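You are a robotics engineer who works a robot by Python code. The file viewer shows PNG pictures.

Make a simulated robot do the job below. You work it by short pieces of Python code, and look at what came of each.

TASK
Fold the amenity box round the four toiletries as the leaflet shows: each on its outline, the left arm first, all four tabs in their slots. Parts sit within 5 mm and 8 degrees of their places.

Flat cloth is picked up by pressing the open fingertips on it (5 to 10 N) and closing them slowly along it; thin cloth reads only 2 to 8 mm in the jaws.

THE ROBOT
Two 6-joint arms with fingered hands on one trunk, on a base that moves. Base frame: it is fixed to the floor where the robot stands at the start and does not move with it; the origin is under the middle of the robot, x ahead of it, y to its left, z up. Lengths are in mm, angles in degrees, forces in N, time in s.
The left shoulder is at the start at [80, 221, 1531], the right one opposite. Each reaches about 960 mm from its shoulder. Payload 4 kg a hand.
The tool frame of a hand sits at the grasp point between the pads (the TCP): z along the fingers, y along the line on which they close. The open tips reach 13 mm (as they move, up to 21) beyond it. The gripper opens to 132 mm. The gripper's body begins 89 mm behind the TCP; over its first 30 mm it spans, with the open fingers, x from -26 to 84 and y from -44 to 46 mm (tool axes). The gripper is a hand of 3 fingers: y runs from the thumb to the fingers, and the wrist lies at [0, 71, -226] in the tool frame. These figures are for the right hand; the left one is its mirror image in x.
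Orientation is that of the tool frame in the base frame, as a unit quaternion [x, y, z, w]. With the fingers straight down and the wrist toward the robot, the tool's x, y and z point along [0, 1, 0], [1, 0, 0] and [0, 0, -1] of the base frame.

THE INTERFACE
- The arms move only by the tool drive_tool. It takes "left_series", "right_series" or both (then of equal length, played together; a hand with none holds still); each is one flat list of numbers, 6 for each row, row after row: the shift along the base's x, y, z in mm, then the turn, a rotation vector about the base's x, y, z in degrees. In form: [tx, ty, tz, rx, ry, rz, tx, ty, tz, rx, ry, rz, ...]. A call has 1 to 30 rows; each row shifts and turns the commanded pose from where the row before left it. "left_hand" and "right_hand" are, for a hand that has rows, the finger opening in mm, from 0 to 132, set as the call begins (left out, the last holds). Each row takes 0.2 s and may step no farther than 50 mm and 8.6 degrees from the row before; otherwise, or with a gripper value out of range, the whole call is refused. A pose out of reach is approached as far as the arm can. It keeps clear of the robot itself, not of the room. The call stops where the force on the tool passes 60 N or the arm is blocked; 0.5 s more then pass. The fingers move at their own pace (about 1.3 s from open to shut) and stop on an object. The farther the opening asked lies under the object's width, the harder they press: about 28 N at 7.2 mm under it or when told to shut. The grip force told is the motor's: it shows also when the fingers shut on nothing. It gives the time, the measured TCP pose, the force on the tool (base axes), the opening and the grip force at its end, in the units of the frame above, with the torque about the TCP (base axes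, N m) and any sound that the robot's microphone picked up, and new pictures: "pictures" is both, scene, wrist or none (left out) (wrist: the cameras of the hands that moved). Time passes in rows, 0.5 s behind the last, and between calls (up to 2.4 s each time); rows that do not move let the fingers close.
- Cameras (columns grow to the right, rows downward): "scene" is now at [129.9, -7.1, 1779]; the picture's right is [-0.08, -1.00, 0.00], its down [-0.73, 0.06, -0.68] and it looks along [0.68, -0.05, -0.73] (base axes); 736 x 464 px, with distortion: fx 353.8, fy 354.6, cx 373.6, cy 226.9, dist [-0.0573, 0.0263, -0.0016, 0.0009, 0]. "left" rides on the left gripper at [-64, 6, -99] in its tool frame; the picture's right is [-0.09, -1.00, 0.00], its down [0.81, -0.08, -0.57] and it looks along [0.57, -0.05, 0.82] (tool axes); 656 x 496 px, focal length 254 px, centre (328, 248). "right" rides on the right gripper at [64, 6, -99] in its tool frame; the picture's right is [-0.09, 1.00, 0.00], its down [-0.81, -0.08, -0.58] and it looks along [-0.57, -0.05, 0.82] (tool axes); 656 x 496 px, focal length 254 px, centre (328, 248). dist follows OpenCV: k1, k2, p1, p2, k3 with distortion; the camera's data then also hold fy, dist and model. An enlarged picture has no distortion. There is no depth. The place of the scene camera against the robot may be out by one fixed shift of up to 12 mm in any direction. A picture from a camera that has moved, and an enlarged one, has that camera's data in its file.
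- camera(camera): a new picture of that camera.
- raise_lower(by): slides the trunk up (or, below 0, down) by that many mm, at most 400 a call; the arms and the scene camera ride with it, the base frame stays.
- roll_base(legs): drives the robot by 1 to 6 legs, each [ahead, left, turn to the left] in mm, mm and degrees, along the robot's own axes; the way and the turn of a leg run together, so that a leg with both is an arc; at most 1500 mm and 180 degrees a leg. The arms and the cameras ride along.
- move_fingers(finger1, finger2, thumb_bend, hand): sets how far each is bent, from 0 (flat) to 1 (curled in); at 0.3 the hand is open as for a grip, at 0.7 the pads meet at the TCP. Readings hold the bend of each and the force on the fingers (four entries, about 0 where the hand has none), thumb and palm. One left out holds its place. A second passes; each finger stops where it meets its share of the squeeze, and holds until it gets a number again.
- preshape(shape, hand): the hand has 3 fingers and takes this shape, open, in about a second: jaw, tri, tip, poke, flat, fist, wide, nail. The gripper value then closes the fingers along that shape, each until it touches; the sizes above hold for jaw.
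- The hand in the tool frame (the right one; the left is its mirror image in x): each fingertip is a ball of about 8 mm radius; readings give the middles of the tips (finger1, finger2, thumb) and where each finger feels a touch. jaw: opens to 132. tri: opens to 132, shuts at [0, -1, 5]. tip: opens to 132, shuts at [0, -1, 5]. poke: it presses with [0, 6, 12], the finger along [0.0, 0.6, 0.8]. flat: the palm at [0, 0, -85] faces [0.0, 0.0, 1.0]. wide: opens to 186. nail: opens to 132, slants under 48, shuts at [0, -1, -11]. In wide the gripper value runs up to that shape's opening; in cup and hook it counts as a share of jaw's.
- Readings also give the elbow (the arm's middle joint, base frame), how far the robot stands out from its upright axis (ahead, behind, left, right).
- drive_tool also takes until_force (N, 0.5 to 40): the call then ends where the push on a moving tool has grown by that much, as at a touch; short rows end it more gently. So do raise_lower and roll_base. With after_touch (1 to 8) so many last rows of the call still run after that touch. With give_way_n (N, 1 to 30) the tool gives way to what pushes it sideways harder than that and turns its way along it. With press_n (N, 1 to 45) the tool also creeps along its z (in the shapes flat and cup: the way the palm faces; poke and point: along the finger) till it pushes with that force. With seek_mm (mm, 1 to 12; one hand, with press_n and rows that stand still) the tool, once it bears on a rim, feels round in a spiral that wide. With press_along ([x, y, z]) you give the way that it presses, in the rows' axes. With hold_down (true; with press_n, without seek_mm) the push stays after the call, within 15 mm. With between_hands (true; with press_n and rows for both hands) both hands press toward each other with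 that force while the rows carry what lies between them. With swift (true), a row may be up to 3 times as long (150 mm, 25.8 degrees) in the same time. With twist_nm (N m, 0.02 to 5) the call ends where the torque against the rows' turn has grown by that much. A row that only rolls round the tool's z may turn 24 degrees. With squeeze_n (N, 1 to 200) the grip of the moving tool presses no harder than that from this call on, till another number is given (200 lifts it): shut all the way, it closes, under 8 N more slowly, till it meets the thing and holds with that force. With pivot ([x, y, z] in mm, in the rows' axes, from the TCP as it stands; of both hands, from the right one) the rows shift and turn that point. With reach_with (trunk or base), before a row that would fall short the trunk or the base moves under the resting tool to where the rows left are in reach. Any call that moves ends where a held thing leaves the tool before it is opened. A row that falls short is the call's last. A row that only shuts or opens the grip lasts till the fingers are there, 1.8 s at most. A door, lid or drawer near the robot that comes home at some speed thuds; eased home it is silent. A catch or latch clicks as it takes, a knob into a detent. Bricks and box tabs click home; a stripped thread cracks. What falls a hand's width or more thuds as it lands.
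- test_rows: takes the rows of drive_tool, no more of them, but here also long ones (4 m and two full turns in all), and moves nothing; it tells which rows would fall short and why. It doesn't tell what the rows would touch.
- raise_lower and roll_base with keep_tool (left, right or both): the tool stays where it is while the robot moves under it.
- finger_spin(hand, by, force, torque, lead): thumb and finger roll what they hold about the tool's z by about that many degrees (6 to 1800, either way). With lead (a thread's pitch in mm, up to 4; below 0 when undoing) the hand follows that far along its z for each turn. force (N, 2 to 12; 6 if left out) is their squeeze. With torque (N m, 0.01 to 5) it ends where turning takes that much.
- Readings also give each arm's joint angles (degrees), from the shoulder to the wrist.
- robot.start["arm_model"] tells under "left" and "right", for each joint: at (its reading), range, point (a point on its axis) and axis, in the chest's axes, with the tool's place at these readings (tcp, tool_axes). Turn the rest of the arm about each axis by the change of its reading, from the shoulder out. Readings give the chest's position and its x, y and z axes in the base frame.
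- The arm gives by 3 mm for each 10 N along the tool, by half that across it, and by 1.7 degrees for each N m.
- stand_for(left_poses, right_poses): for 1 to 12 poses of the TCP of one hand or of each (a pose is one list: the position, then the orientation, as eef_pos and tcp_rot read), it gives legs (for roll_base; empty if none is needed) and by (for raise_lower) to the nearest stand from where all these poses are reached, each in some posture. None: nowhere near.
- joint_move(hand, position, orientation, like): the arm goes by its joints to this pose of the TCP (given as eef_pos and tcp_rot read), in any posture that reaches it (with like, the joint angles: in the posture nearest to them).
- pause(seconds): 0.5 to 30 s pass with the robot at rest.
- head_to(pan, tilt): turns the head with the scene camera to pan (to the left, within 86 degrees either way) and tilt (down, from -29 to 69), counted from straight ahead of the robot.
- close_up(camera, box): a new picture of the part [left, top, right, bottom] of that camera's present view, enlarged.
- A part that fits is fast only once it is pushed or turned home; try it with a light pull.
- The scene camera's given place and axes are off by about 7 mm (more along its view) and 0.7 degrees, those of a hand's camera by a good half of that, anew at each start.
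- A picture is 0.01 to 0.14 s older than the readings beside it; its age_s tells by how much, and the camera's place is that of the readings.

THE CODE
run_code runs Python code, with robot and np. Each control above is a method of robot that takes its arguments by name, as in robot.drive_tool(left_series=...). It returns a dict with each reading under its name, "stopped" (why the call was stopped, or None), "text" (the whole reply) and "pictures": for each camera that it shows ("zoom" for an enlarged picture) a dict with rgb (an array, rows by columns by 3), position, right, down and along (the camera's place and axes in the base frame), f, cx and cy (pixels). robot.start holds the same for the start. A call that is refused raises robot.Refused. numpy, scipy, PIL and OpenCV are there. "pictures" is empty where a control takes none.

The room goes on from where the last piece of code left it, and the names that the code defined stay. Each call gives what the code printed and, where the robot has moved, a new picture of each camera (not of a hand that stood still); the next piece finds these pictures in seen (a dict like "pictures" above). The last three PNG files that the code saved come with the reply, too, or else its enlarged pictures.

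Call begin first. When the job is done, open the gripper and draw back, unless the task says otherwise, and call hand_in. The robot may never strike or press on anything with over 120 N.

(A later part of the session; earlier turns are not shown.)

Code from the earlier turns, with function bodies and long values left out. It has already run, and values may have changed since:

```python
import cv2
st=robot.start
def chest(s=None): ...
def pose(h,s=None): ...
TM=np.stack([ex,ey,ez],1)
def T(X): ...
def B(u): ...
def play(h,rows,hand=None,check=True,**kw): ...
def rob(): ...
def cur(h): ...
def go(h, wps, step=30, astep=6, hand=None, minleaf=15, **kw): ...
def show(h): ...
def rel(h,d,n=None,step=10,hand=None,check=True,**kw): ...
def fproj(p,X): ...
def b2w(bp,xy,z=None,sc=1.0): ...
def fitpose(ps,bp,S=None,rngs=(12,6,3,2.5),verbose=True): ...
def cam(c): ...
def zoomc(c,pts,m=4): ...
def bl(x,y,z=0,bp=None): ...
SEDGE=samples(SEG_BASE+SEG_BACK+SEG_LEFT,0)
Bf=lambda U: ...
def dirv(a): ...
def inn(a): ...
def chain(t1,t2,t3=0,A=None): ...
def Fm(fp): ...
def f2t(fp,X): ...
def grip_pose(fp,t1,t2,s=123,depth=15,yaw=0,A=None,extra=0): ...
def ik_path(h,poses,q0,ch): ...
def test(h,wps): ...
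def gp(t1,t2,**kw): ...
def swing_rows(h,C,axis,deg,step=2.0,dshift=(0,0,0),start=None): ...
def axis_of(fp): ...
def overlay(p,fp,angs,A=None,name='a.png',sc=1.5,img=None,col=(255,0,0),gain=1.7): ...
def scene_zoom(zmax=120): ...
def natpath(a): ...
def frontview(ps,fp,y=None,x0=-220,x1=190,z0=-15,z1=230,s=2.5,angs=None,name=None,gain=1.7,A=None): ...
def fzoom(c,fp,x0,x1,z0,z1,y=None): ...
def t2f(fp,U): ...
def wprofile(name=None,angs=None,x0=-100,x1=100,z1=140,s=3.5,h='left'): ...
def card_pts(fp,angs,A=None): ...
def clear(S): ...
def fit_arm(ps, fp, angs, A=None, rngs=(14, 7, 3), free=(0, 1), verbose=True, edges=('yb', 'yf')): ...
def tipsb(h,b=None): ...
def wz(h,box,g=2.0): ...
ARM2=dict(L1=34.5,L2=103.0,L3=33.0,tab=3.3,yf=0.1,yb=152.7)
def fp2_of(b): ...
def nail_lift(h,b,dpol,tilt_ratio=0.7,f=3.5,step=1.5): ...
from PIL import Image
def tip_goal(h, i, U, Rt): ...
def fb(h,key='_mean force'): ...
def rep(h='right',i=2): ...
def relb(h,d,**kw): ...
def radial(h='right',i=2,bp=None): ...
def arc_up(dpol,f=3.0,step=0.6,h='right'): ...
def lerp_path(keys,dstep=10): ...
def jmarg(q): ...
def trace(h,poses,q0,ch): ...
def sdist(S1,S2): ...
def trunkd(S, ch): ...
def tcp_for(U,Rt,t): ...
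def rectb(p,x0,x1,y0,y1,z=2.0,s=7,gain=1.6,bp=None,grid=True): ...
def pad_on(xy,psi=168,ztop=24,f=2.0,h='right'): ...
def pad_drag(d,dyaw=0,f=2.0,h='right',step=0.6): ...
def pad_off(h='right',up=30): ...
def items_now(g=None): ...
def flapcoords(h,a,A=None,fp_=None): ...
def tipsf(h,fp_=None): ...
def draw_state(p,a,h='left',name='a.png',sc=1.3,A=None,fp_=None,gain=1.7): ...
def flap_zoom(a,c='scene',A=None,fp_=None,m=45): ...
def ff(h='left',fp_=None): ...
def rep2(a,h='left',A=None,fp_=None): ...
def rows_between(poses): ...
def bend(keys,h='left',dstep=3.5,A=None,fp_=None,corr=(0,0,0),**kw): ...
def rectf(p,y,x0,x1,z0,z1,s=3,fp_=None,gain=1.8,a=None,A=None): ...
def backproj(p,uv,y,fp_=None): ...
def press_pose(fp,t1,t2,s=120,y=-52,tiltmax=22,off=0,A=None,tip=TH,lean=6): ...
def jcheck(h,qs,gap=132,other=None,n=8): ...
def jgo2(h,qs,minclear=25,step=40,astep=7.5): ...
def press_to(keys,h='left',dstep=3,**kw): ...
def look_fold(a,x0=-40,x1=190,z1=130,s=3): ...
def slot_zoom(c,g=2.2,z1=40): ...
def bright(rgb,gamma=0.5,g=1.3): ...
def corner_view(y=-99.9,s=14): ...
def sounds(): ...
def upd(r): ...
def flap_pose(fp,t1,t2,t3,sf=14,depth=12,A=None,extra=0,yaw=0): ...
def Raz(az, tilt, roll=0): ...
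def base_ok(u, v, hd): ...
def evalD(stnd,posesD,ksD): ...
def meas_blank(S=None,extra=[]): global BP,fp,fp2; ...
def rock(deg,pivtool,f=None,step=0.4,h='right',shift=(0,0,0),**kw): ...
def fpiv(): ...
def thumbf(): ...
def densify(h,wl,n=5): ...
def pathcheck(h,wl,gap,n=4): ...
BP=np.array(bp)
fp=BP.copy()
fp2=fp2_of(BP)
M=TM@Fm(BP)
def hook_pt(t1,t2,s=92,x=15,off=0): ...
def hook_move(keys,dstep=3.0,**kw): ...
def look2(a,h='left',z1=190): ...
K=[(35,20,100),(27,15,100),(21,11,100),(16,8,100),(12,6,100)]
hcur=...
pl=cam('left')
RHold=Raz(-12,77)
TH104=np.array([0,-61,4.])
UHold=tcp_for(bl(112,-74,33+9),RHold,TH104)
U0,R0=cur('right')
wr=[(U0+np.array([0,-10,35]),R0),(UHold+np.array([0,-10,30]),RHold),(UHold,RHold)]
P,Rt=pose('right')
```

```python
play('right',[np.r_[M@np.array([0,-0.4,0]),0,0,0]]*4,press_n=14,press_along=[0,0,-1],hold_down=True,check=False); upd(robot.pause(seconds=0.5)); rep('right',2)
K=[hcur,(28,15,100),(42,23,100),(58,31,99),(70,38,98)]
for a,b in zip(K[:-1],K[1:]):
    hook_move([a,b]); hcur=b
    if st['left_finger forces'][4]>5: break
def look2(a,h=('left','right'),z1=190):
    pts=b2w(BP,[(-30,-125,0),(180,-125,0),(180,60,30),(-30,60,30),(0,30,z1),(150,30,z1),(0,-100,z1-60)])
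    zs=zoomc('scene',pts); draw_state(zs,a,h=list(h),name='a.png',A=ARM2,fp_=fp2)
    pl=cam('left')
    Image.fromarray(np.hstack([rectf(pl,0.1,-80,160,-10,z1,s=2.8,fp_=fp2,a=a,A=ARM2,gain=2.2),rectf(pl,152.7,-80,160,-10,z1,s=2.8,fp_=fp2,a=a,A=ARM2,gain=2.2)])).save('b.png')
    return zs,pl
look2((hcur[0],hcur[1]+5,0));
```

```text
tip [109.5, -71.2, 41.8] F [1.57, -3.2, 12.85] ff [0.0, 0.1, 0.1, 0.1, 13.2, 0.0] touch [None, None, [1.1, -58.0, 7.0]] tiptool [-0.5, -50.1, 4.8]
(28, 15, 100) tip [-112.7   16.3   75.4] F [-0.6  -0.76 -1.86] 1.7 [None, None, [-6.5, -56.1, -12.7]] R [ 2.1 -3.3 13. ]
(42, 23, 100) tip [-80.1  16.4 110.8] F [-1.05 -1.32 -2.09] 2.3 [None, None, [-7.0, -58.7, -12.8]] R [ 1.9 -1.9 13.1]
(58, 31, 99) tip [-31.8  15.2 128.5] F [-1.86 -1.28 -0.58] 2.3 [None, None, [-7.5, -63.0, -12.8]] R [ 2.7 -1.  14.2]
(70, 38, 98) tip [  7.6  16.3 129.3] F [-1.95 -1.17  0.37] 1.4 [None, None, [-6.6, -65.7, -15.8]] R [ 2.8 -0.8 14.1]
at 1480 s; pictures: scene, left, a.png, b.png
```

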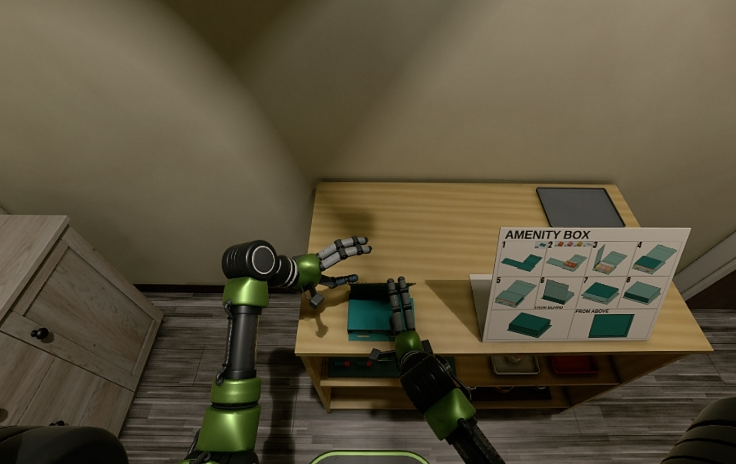

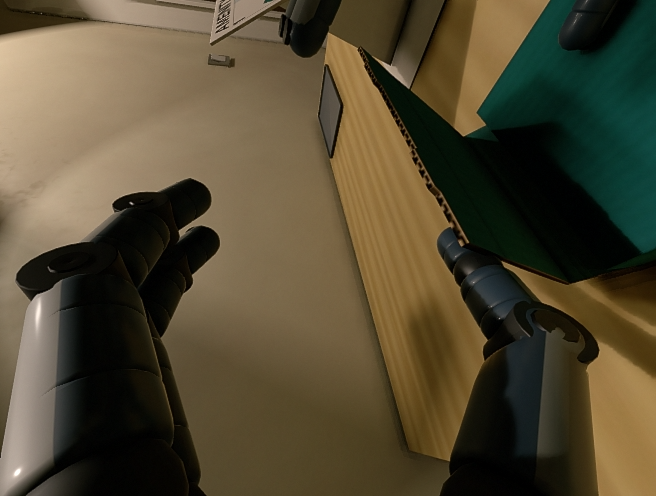

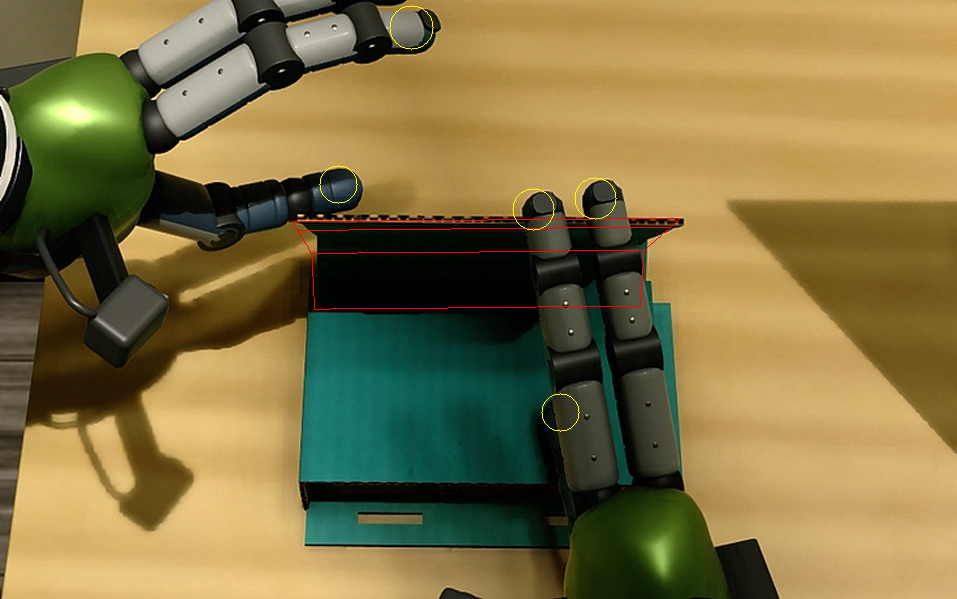

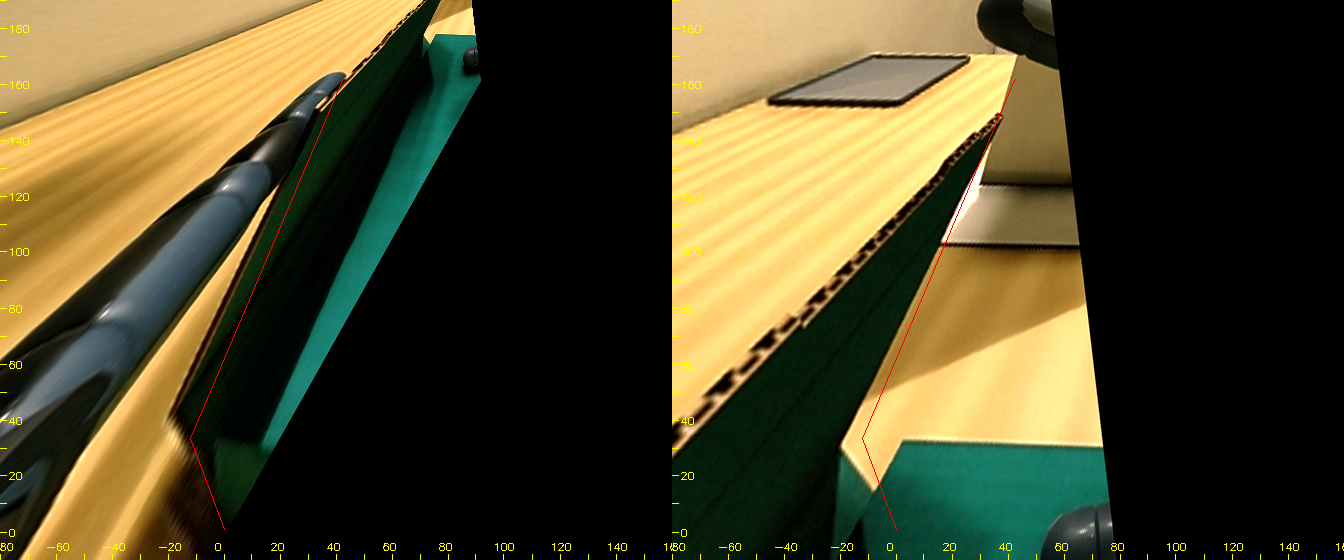

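```python
K=[hcur,(77,51,97),(82,64,95)]
for a,b in zip(K[:-1],K[1:]):
    hook_move([a,b]); hcur=b; print('   right fingers',st['right_finger forces'])
    if st['left_finger forces'][4]>5: break
look2((hcur[0],hcur[1],0));
```

```text
(77, 51, 97) tip [ 41.1  15.7 117.9] F [-0.91  0.1   0.74] 1.1 [None, None, [-8.6, -68.2, -15.0]] R [ 2.  -0.5 13.3]
   right fingers [0.0, 0.1, 0.1, 0.1, 13.6, 0.0]
(82, 64, 95) tip [65.2 16.7 95.7] F [-0.53  0.01  0.44] 1.0 [None, None, [-5.1, -68.2, 4.5]] R [ 2.  -0.6 13.4]
   right fingers [0.1, 0.0, 0.1, 0.1, 13.4, 0.0]
at 1485 s; pictures: scene, left, a.png, b.png
```

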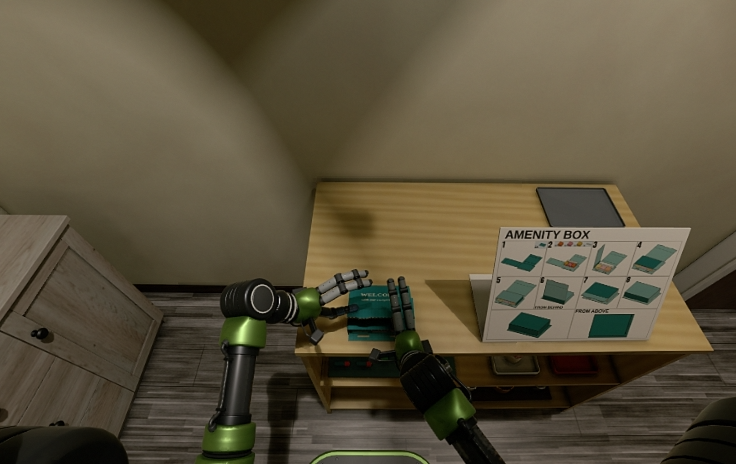

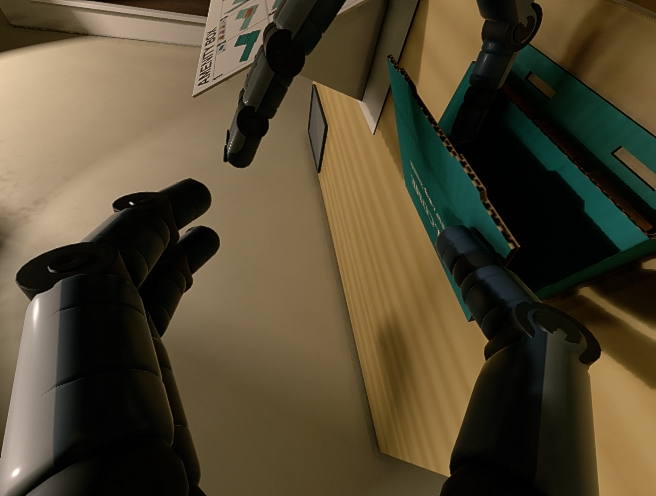

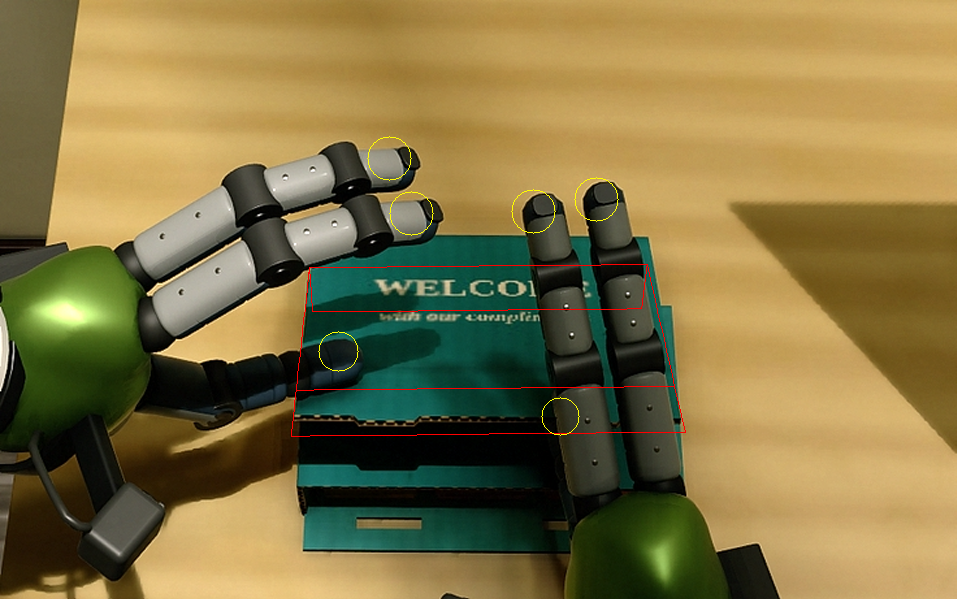

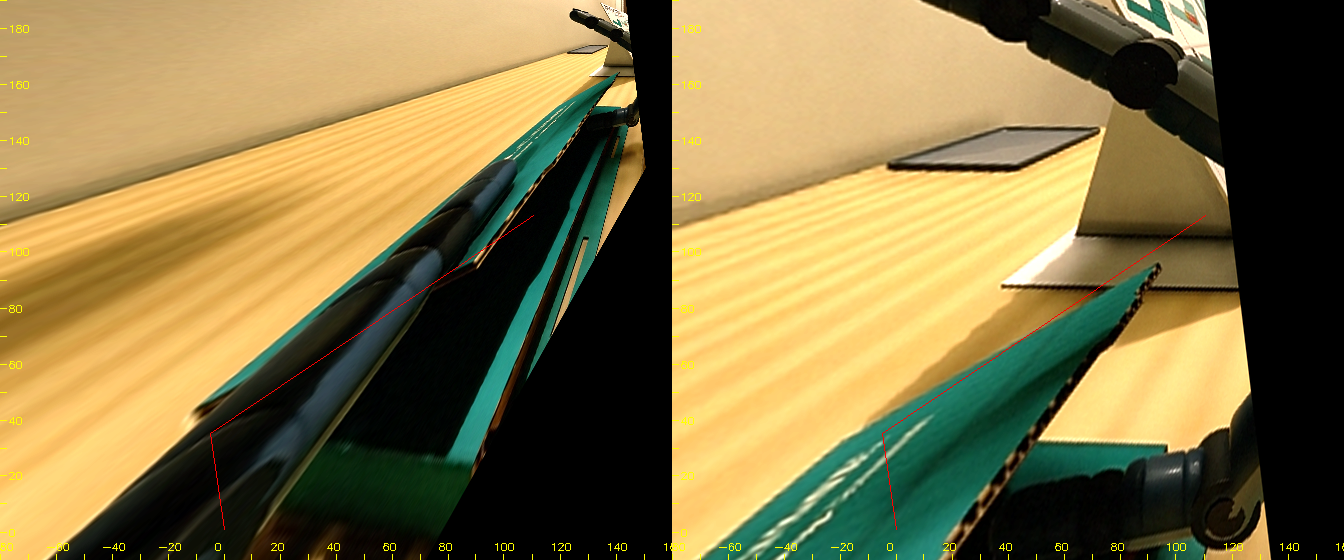

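```python
from scipy.optimize import least_squares
def fit_picks(obs,a0,A=None,fp_=None,free_bp=False):
    # obs: (picture, index of chain point 0..3, 'yf'/'yb', (u,v))
    A=A or ARM2; fp_=fp2 if fp_ is None else fp_
    def f(x):
        c=chain(*x[:3],A); r=[]
        for p,i,e,uv in obs:
            X=B(f2t(fp_,c[i]+np.array([x[3] if free_bp else 0,A[e],0])))
            d=(X-p['position'])@p['along']
            r+=list((fproj(p,X[None])[0]-np.array(uv))*d/p['f'])
        return np.array(r+[0.01*(x[2]-a0[2])])
    s=least_squares(f,list(a0)+([0] if free_bp else []),loss='soft_l1'); print('fit',np.round(s.x,1),'res mm',np.round(s.fun,1)); return s.x
pts=b2w(BP,[(-30,-125,0),(180,-125,0),(180,60,30),(-30,60,30),(0,30,190),(150,30,190),(0,-100,130)])
zs=zoomc('scene',pts); pl=cam('left'); pr_=cam('right')
sc=lambda u,v:((u+0.5)/1.3-0.5,(v+0.5)/1.3-0.5)
a=fit_picks([(zs,1,'yb',sc(649,237)),(zs,3,'yf',sc(294,420)),(pl,3,'yf',(519,246)),(pl,3,'yb',(388,56)),(pl,1,'yf',(470,321))],(60,85,5))
draw_state(pr_,a,h=None,name='b.png',A=ARM2,fp_=fp2,gain=2.2); draw_state(pl,a,h=None,name='c.png',A=ARM2,fp_=fp2,gain=2.2);
print(tipsf('left',fp2)[2], chain(*a,ARM2))
```

```text
fit [52.2 90.6 28.2] res mm [-2.9  1.   0.1 -1.2  1.3 -1.5 -0.5  0.2  5.1  1.8  0.2]
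[65.15 16.71 95.66] (array([0., 0., 1.]), array([-21.15,   0.  ,  28.26]), array([60.89,  0.  , 90.53]), array([93.49,  0.  , 95.69]), array([96.74,  0.  , 96.21]))
at 1485 s; pictures: b.png, c.png
```

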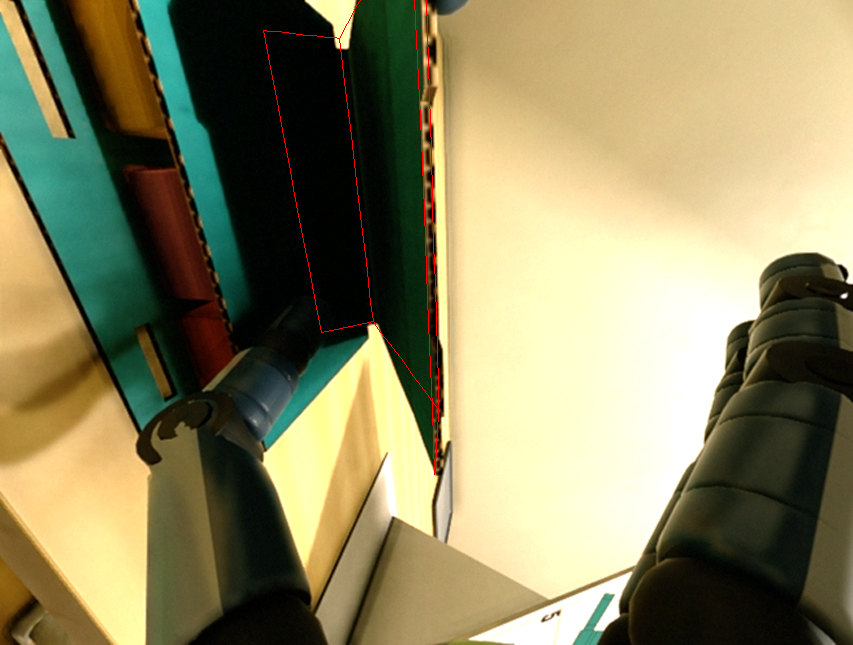

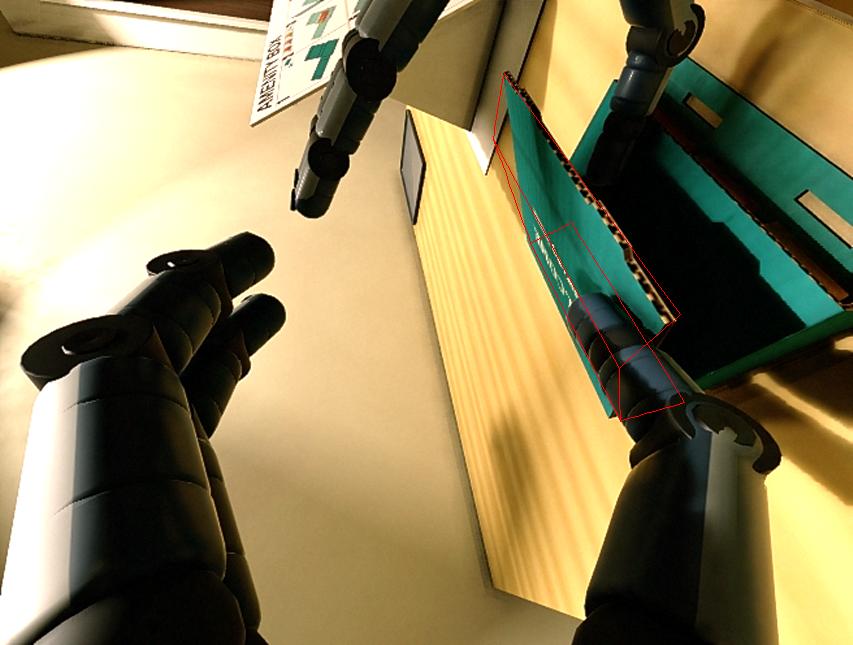

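```python
SF3=SEDGE[((SEDGE[:,1]<-101)&(SEDGE[:,0]>-2))|(SEDGE[:,0]>163)]
def meas_front(g=None,show_=True):
    global BP,fp,fp2,M
    z=zoomc('scene',b2w(BP,[(-15,-130,0),(180,-130,0),(180,20,0),(-15,20,0)]))
    best=None
    for dy in (0,5,-5,10,-10):
        try:
            bp=fitpose([z],(BP if g is None else g)+np.array([0,dy,0]),S=SF3,rngs=(8,4,2.5)); best=bp; break
        except Exception as e: pass
    if best is not None: BP=np.array(best); fp=BP.copy(); fp2=fp2_of(BP); M=TM@Fm(BP)
    if show_:
        im=rectb(z,-15,175,-130,20,s=5,gain=2.0)
        cv2.rectangle(im,(15*5,20*5),(int((165.1+15)*5),int((20+115.6)*5)),(255,0,0),1)
        for x0,x1 in ((22.3,50.3),(102.4,130.4)): cv2.rectangle(im,(int((x0+15)*5),int((20+101.3)*5)),(int((x1+15)*5),int((20+105.9)*5)),(255,0,0),1)
        Image.fromarray(im).save('c.png')
    return z
print(BP); meas_front(); print(BP)
a=fit_picks([(zs,1,'yb',sc(649,237)),(zs,3,'yf',sc(294,420)),(pl,3,'yf',(519,246)),(pl,3,'yb',(388,56)),(pl,1,'yf',(470,321))],(60,85,5))
```

```text
[123.2  130.72   1.43]
blank [124.56, 134.4, 0.1] n 37 med 0.02
[124.56 134.4    0.1 ]
fit [51.2 94.1 18.9] res mm [-1.1  0.7 -0.5 -3.2  0.2  0.4  0.4 -0.9  1.9  1.2  0.1]
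at 1485 s; pictures: c.png
```

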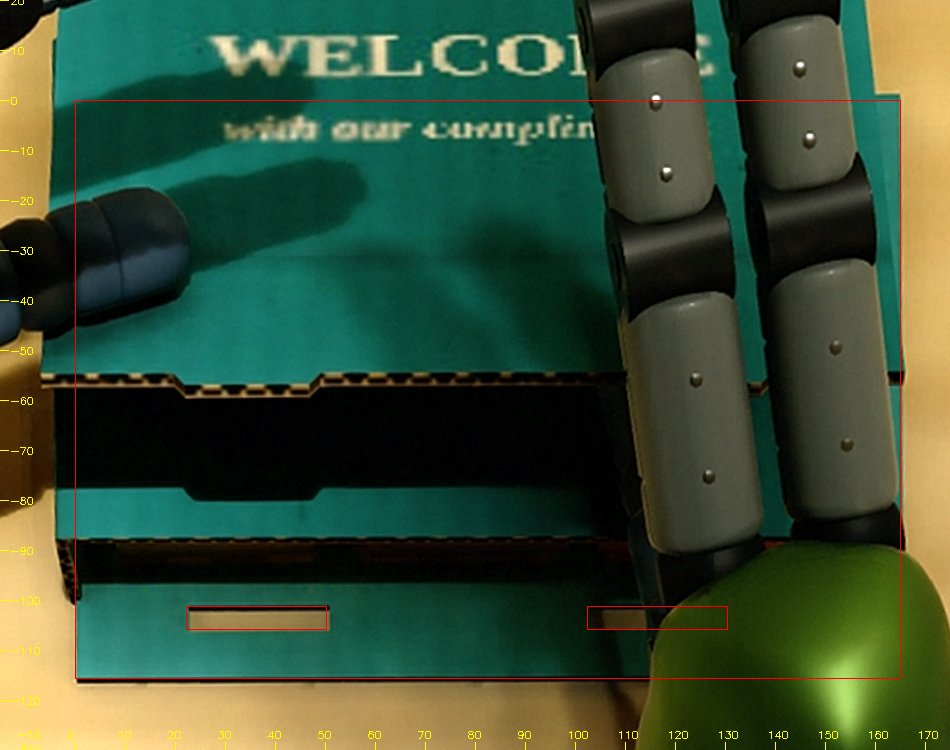

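```python
rel('right',(0,0,10),step=1.2,check=False); rel('right',(0,0,6),step=2,check=False); rep_=None
upd(robot.pause(seconds=0.5)); rep('right',2)
U0,R0=cur('right'); wr=[(U0+np.array([25,-50,5]),R0),(U0+np.array([70,-85,15]),R0)]
print(test('right',wr))
go('right',wr,step=12,minleaf=-100); show('right')
def swing_left(deg,step=1.5):
    t=tipsf('left',fp2)[2]; r=np.hypot(t[0],t[2]-1); p0=np.arctan2(t[2]-1,t[0]); n=int(np.ceil(abs(deg)/step))
    ps=p0-np.radians(deg)*np.arange(n+1)/n
    P=np.stack([r*np.cos(ps),0*ps,r*np.sin(ps)],1)
    play('left',[np.r_[TM@Fm(fp2)@d,0,0,0] for d in np.diff(P,axis=0)]); upd(robot.pause(seconds=0.6))
    print('tip',np.round(tipsf('left',fp2)[2],1),'F',np.round(ff('left',fp2)[0],2),st['left_finger forces'][4],st.get('left_touch'))
swing_left(13); swing_left(12)
meas_front()
look2((79,90,5),z1=130);
```

```text
tip [111.1, -74.8, 41.2] F [-0.15, 0.07, 0.84] ff [0.0, 0.0, 0.1, 0.0, 0.6, 0.1] touch [None, None, [0.0, -69.2, 5.7]] tiptool [-0.1, -60.3, 4.5]
(2, 'every row is in reach')
right U [303.8  -16.56 936.9 ] z [-0.207, 0.953, -0.223] y [-0.052, 0.216, 0.975] F [0.56 0.07 0.3 ] gap 150.8 grip 0.0 stop None q [-29.0, -43.0, 0.0, 129.0, -13.0, -51.0, 22.0]
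tip [88.4 15.9 78.5] F [-0.3  0.5  0.9] 0.9 [None, None, [-4.5, -70.1, 3.8]]
tip [102.1  19.   63.1] F [-1.61 -0.54  9.55] 10.1 [None, None, [-0.5, -66.6, 7.0]]
blank [120.63, 123.79, 4.21] n 70 med 0.15
at 1497 s; pictures: scene, right, left, c.png, a.png, b.png
```

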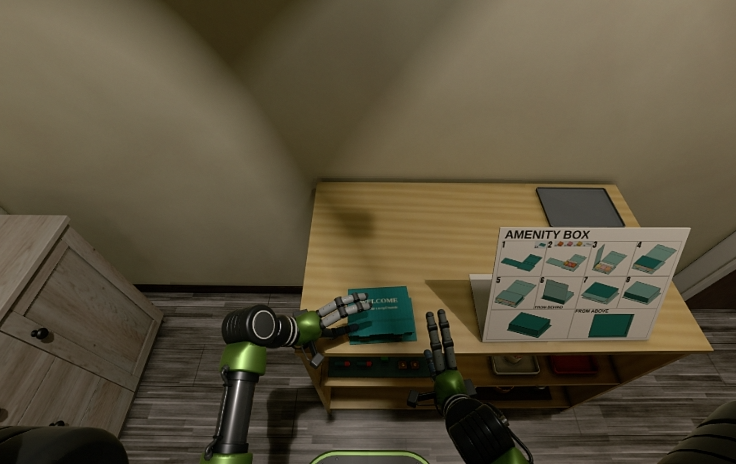

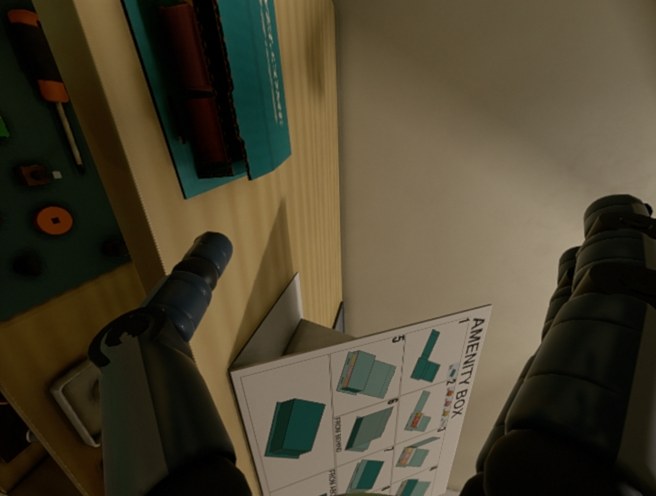

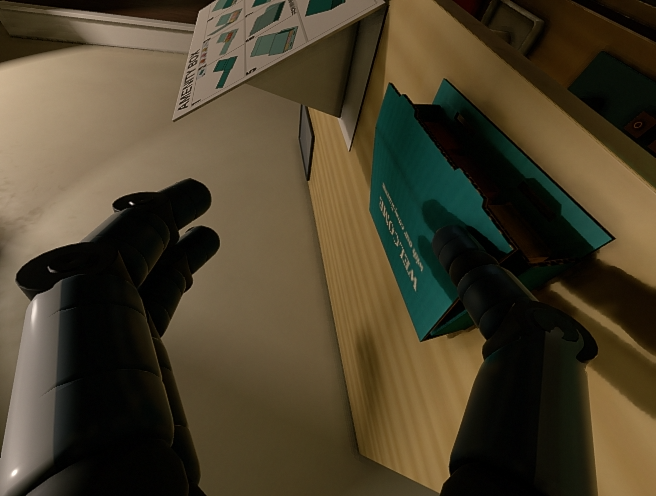

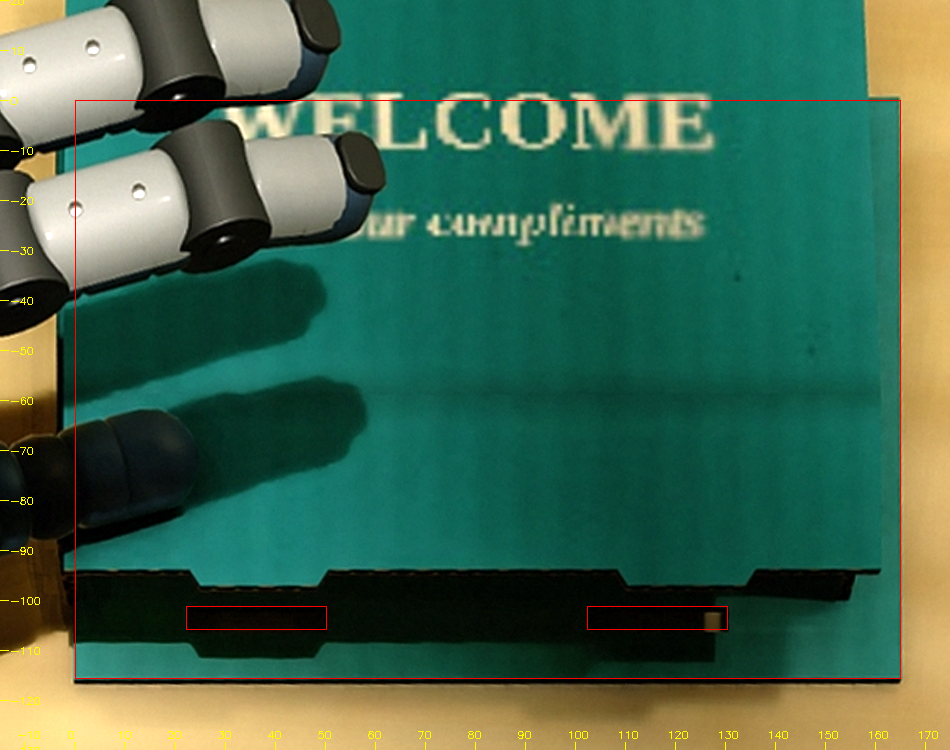

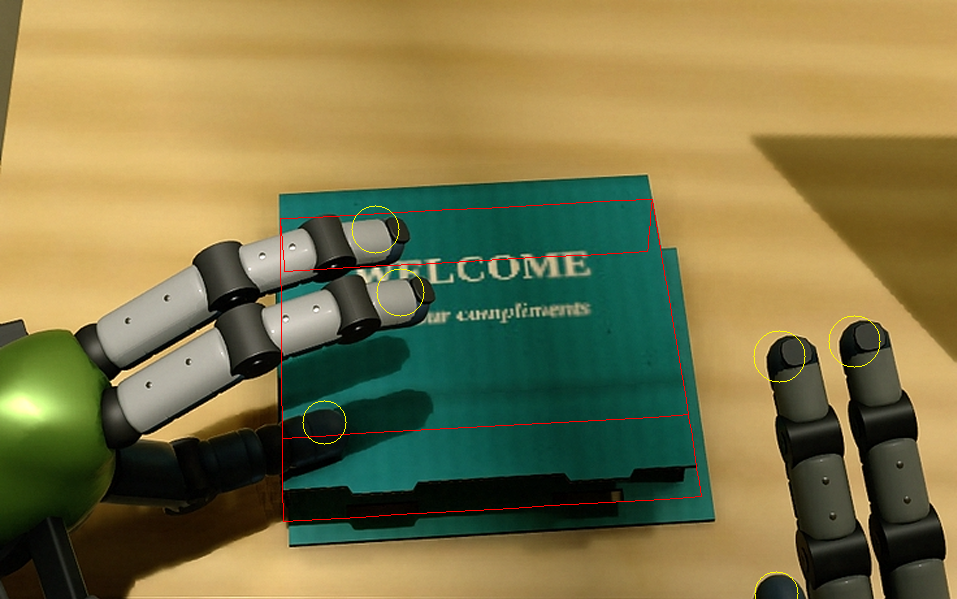

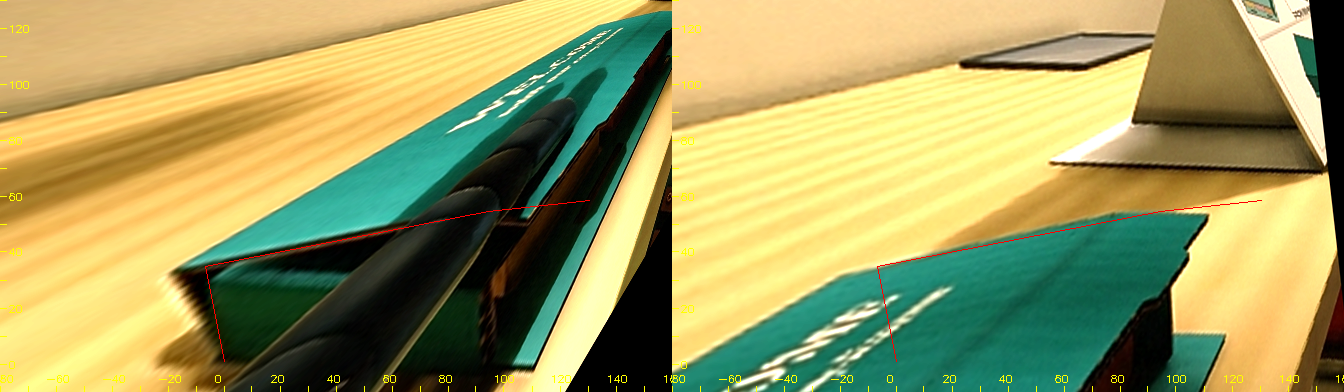

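```python
def left_path_f(pts,step=3.0):
    # relative thumb moves in the back arm's fold frame
    for d in pts:
        d=np.array(d,float); n=int(np.ceil(np.linalg.norm(d)/step))
        play('left',[np.r_[TM@Fm(fp2)@d/n,0,0,0]]*n); upd(robot.pause(seconds=0.5))
        print('tip',np.round(tipsf('left',fp2)[2],1),'F',np.round(ff('left',fp2)[0],2),st['left_finger forces'][4])
left_path_f([(-2,0,10)],step=1.5)
left_path_f([(-16,0,26),(-26,0,24),(-34,0,16),(-30,0,6)])
meas_front()
look2((38,62,5),z1=190);
```

```text
tip [92.6 11.7 65. ] F [ 0.19 -0.09  2.54] 2.0
tip [73.3 14.2 93.6] F [0.12 0.08 0.23] 0.2
tip [ 49.6  12.8 117.1] F [-0.52 -0.38  0.15] 0.0
tip [ 14.2  13.7 132. ] F [ 0.05  0.12 -0.02] 0.0
tip [-15.2  13.7 138.4] F [ 0.02 -0.2   0.13] 0.0
blank [120.73, 124.21, 3.81] n 67 med 0.11
at 1513 s; pictures: scene, left, c.png, a.png, b.png
```

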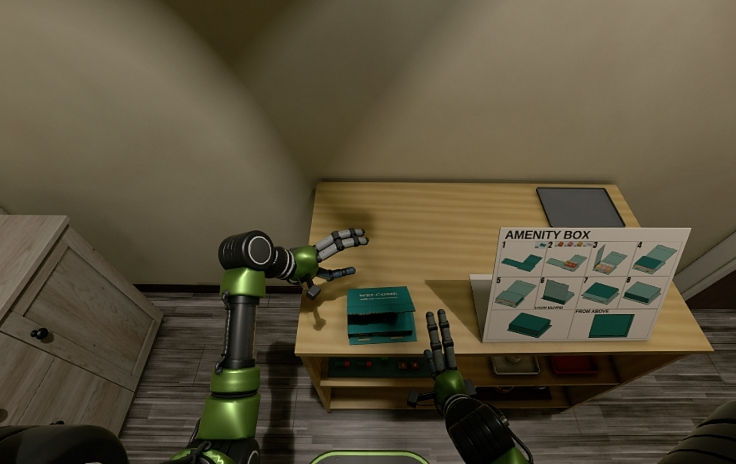

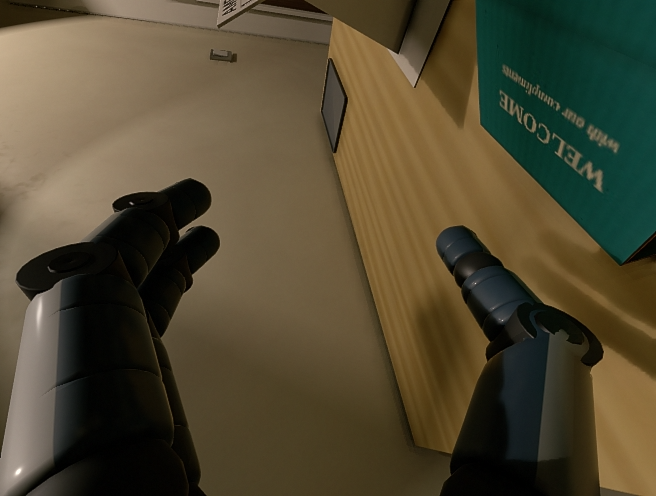

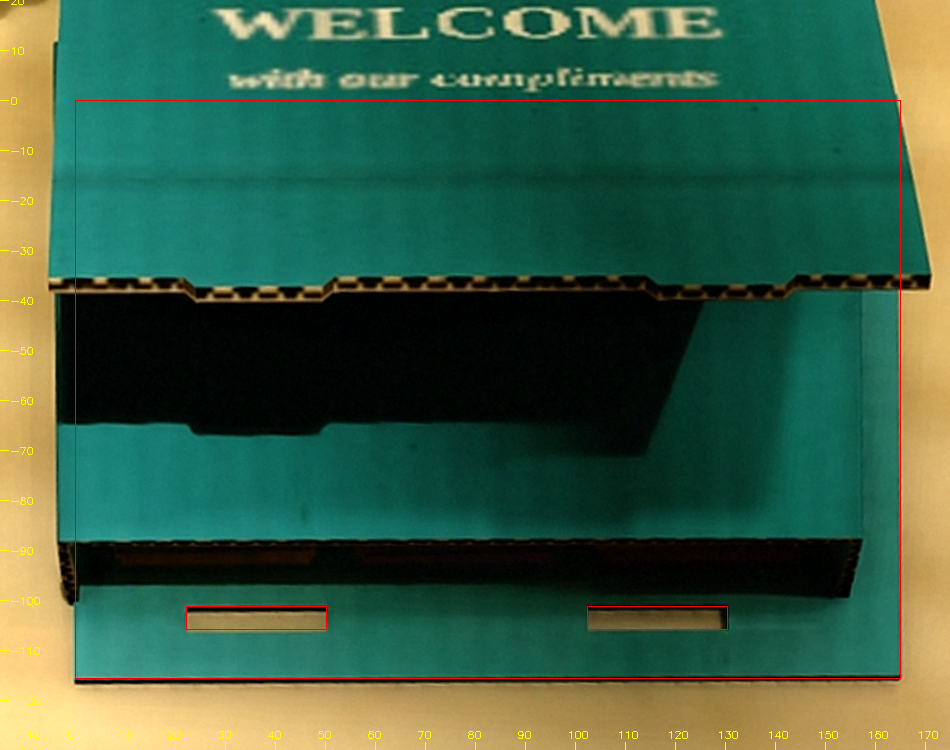

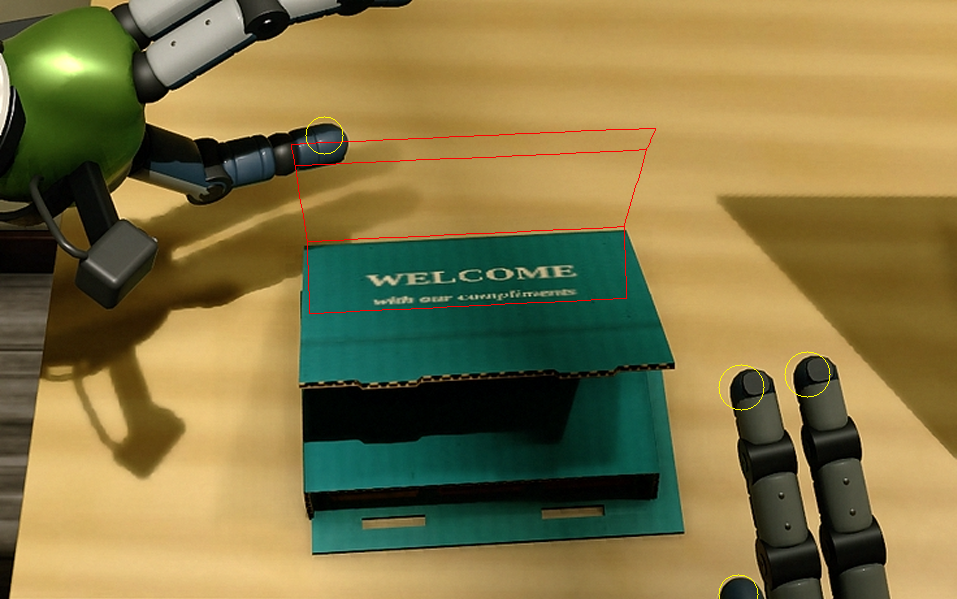

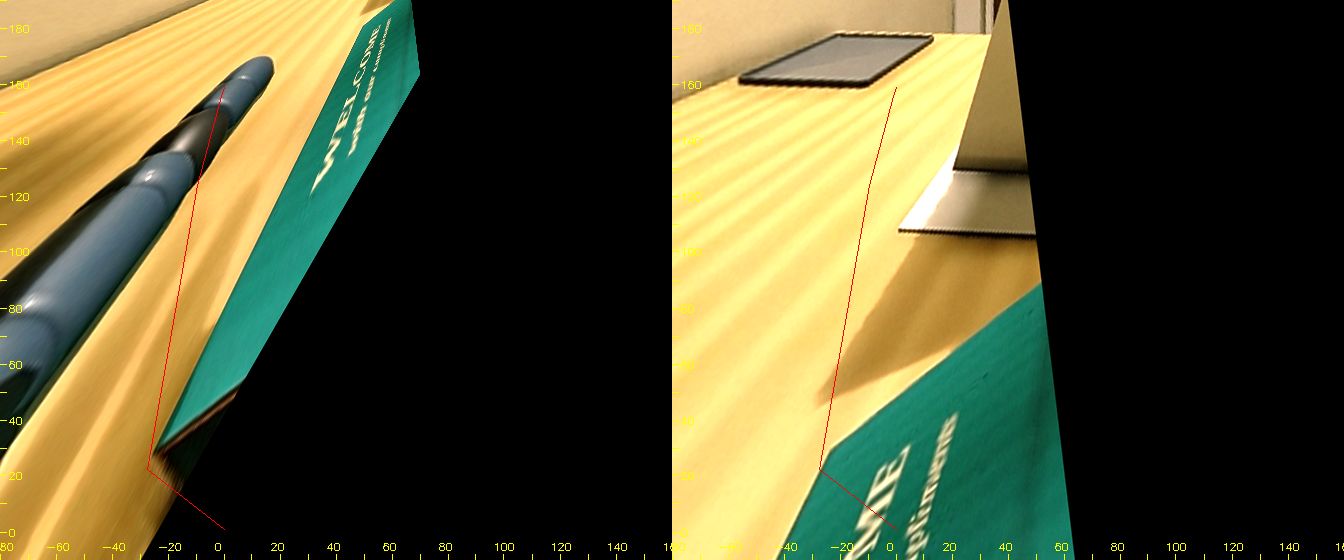

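```python
a0=(46,91,5)
zs,pl=look2(a0)
pr_=cam('right')
Image.fromarray(np.hstack([draw_state(pl,a0,h=['left'],name=None,A=ARM2,fp_=fp2,sc=1.1),draw_state(pr_,a0,h=['right'],name=None,A=ARM2,fp_=fp2,sc=1.1)])).save('c.png')
show('left');show('right');print(rob(),chest())
```

```text
left U [ 141.74  142.83 1019.2 ] z [0.905, 0.363, -0.223] y [0.21, 0.075, 0.975] F [0.04 0.22 0.  ] gap 102.0 grip 0.0 stop None q [1.0, 1.0, 0.0, 111.0, 34.0, -95.0, -61.0]
right U [303.86 -15.98 936.5 ] z [-0.207, 0.953, -0.223] y [-0.052, 0.216, 0.975] F [-0.16  0.12  0.1 ] gap 150.8 grip 0.0 stop None q [-29.0, -43.0, 0.0, 129.0, -13.0, -51.0, 21.0]
(np.float64(177.87527654819093), np.float64(-390.5997388541173), np.float64(-0.10000000000000142)) (array([ 188.7, -147.4, 1419.9]), array([[ 0.79, -0.61,  0.  ],
       [ 0.61,  0.79,  0.  ],
       [-0.  ,  0.  ,  1.  ]]))
at 1513 s; pictures: a.png, b.png, c.png
```

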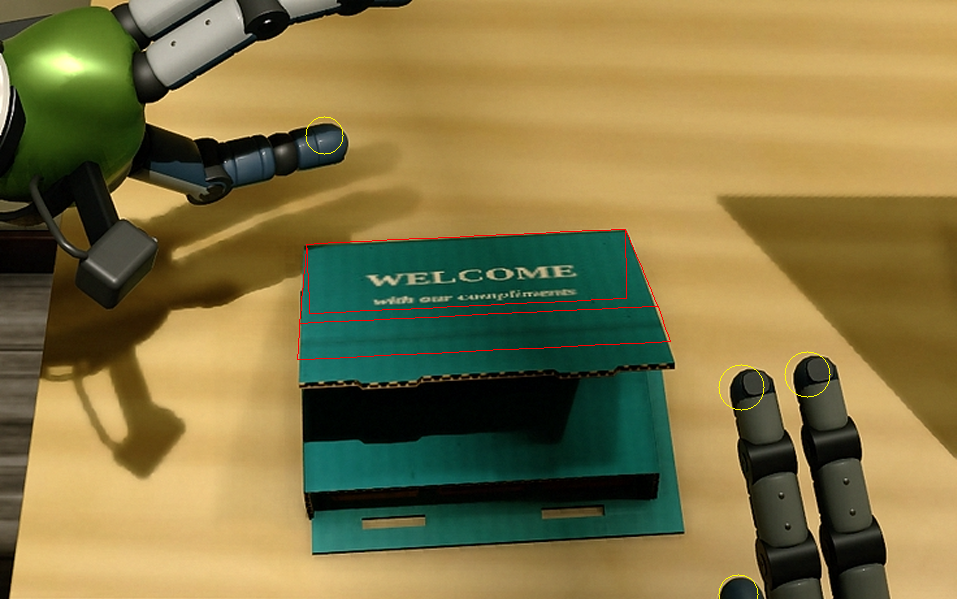

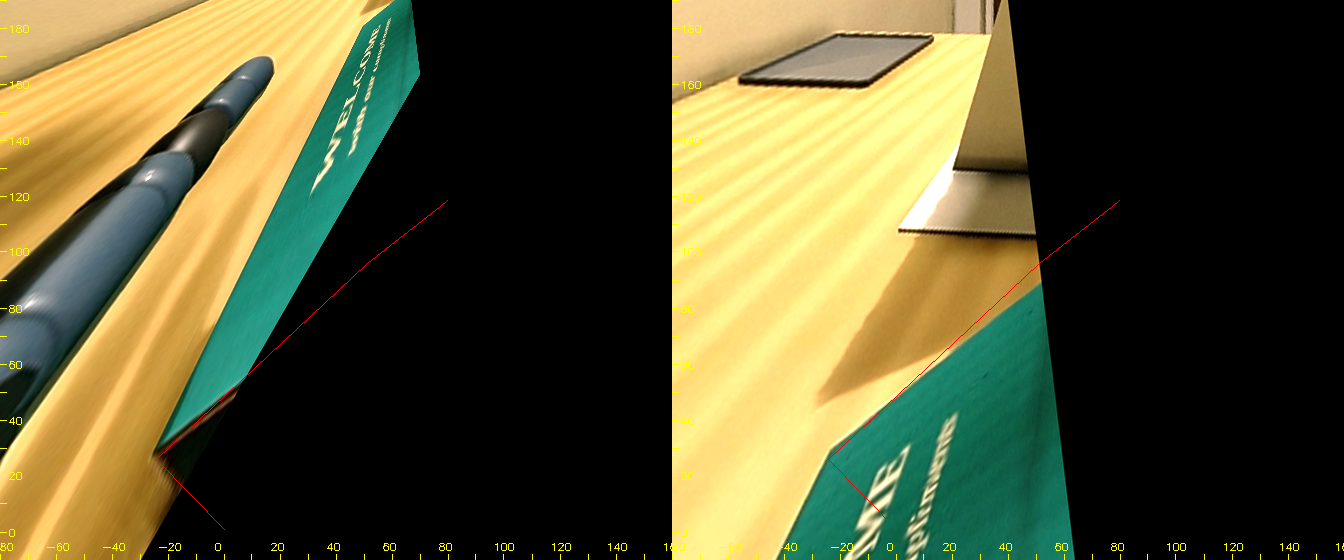

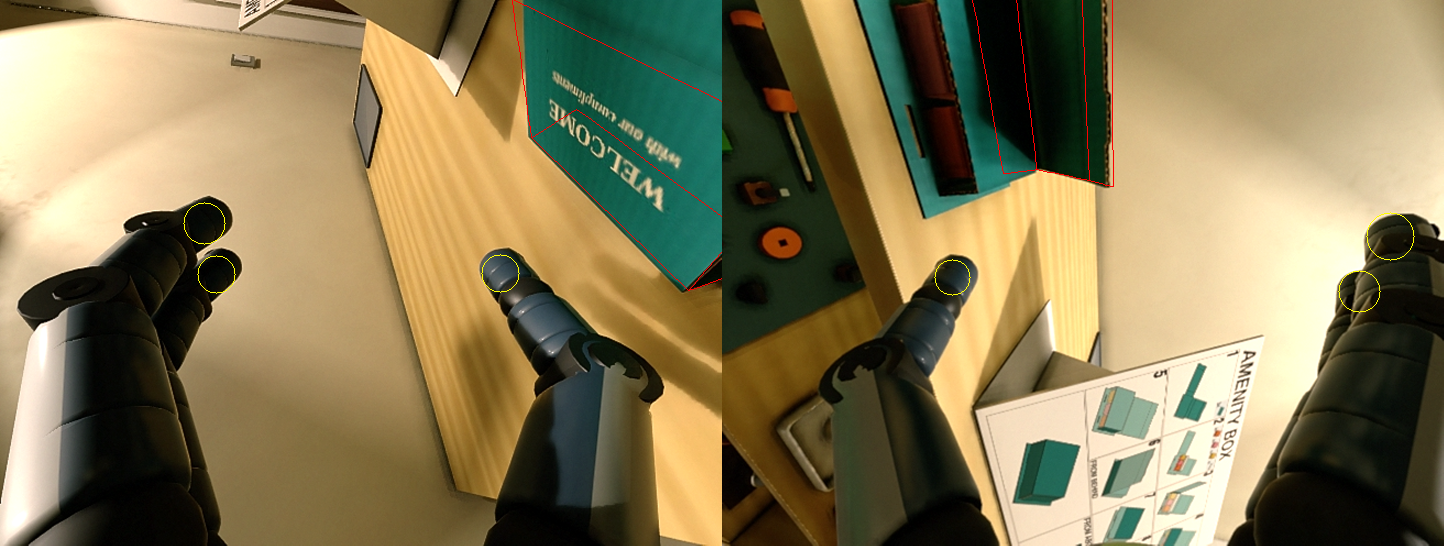

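```python
def u13(x,y,s=1.3): return ((x+0.5)/s-0.5,(y+0.5)/s-0.5)
obs=[(zs,3,'yf',u13(300,386)),(zs,3,'yb',u13(675,364)),(zs,1,'yf',u13(304,246)),(zs,1,'yb',u13(626,230)),(pr_,3,'yb',u13(1108-722,186,1.1)),(pl,1,'yb',u13(529,138,1.1)),(pl,1,'yf',u13(684,291,1.1))]
a=fit_picks(obs,(46,92,5))
im1=draw_state(zs,tuple(a),h=['left'],name=None,A=ARM2,fp_=fp2)
Image.fromarray(im1).save('a.png')
z2=wz('right',[200,0,420,220],2.5); Image.fromarray(z2).save('b.png')
print(np.round(chain(*a,ARM2),1))
```

```text
fit [49.  93.   0.1] res mm [-0.7 -1.6 -1.7 -0.2  1.  -0.6 -0.3 -0.  -3.9  1.6  1.4 -2.2  2.6 -1.  -0. ]
[[  0.    0.    1. ]
 [-22.6   0.   27. ]
 [ 58.6   0.   90.4]
 [ 84.6   0.  110.6]
 [ 87.3   0.  112.7]]
at 1513 s; pictures: a.png, b.png
```

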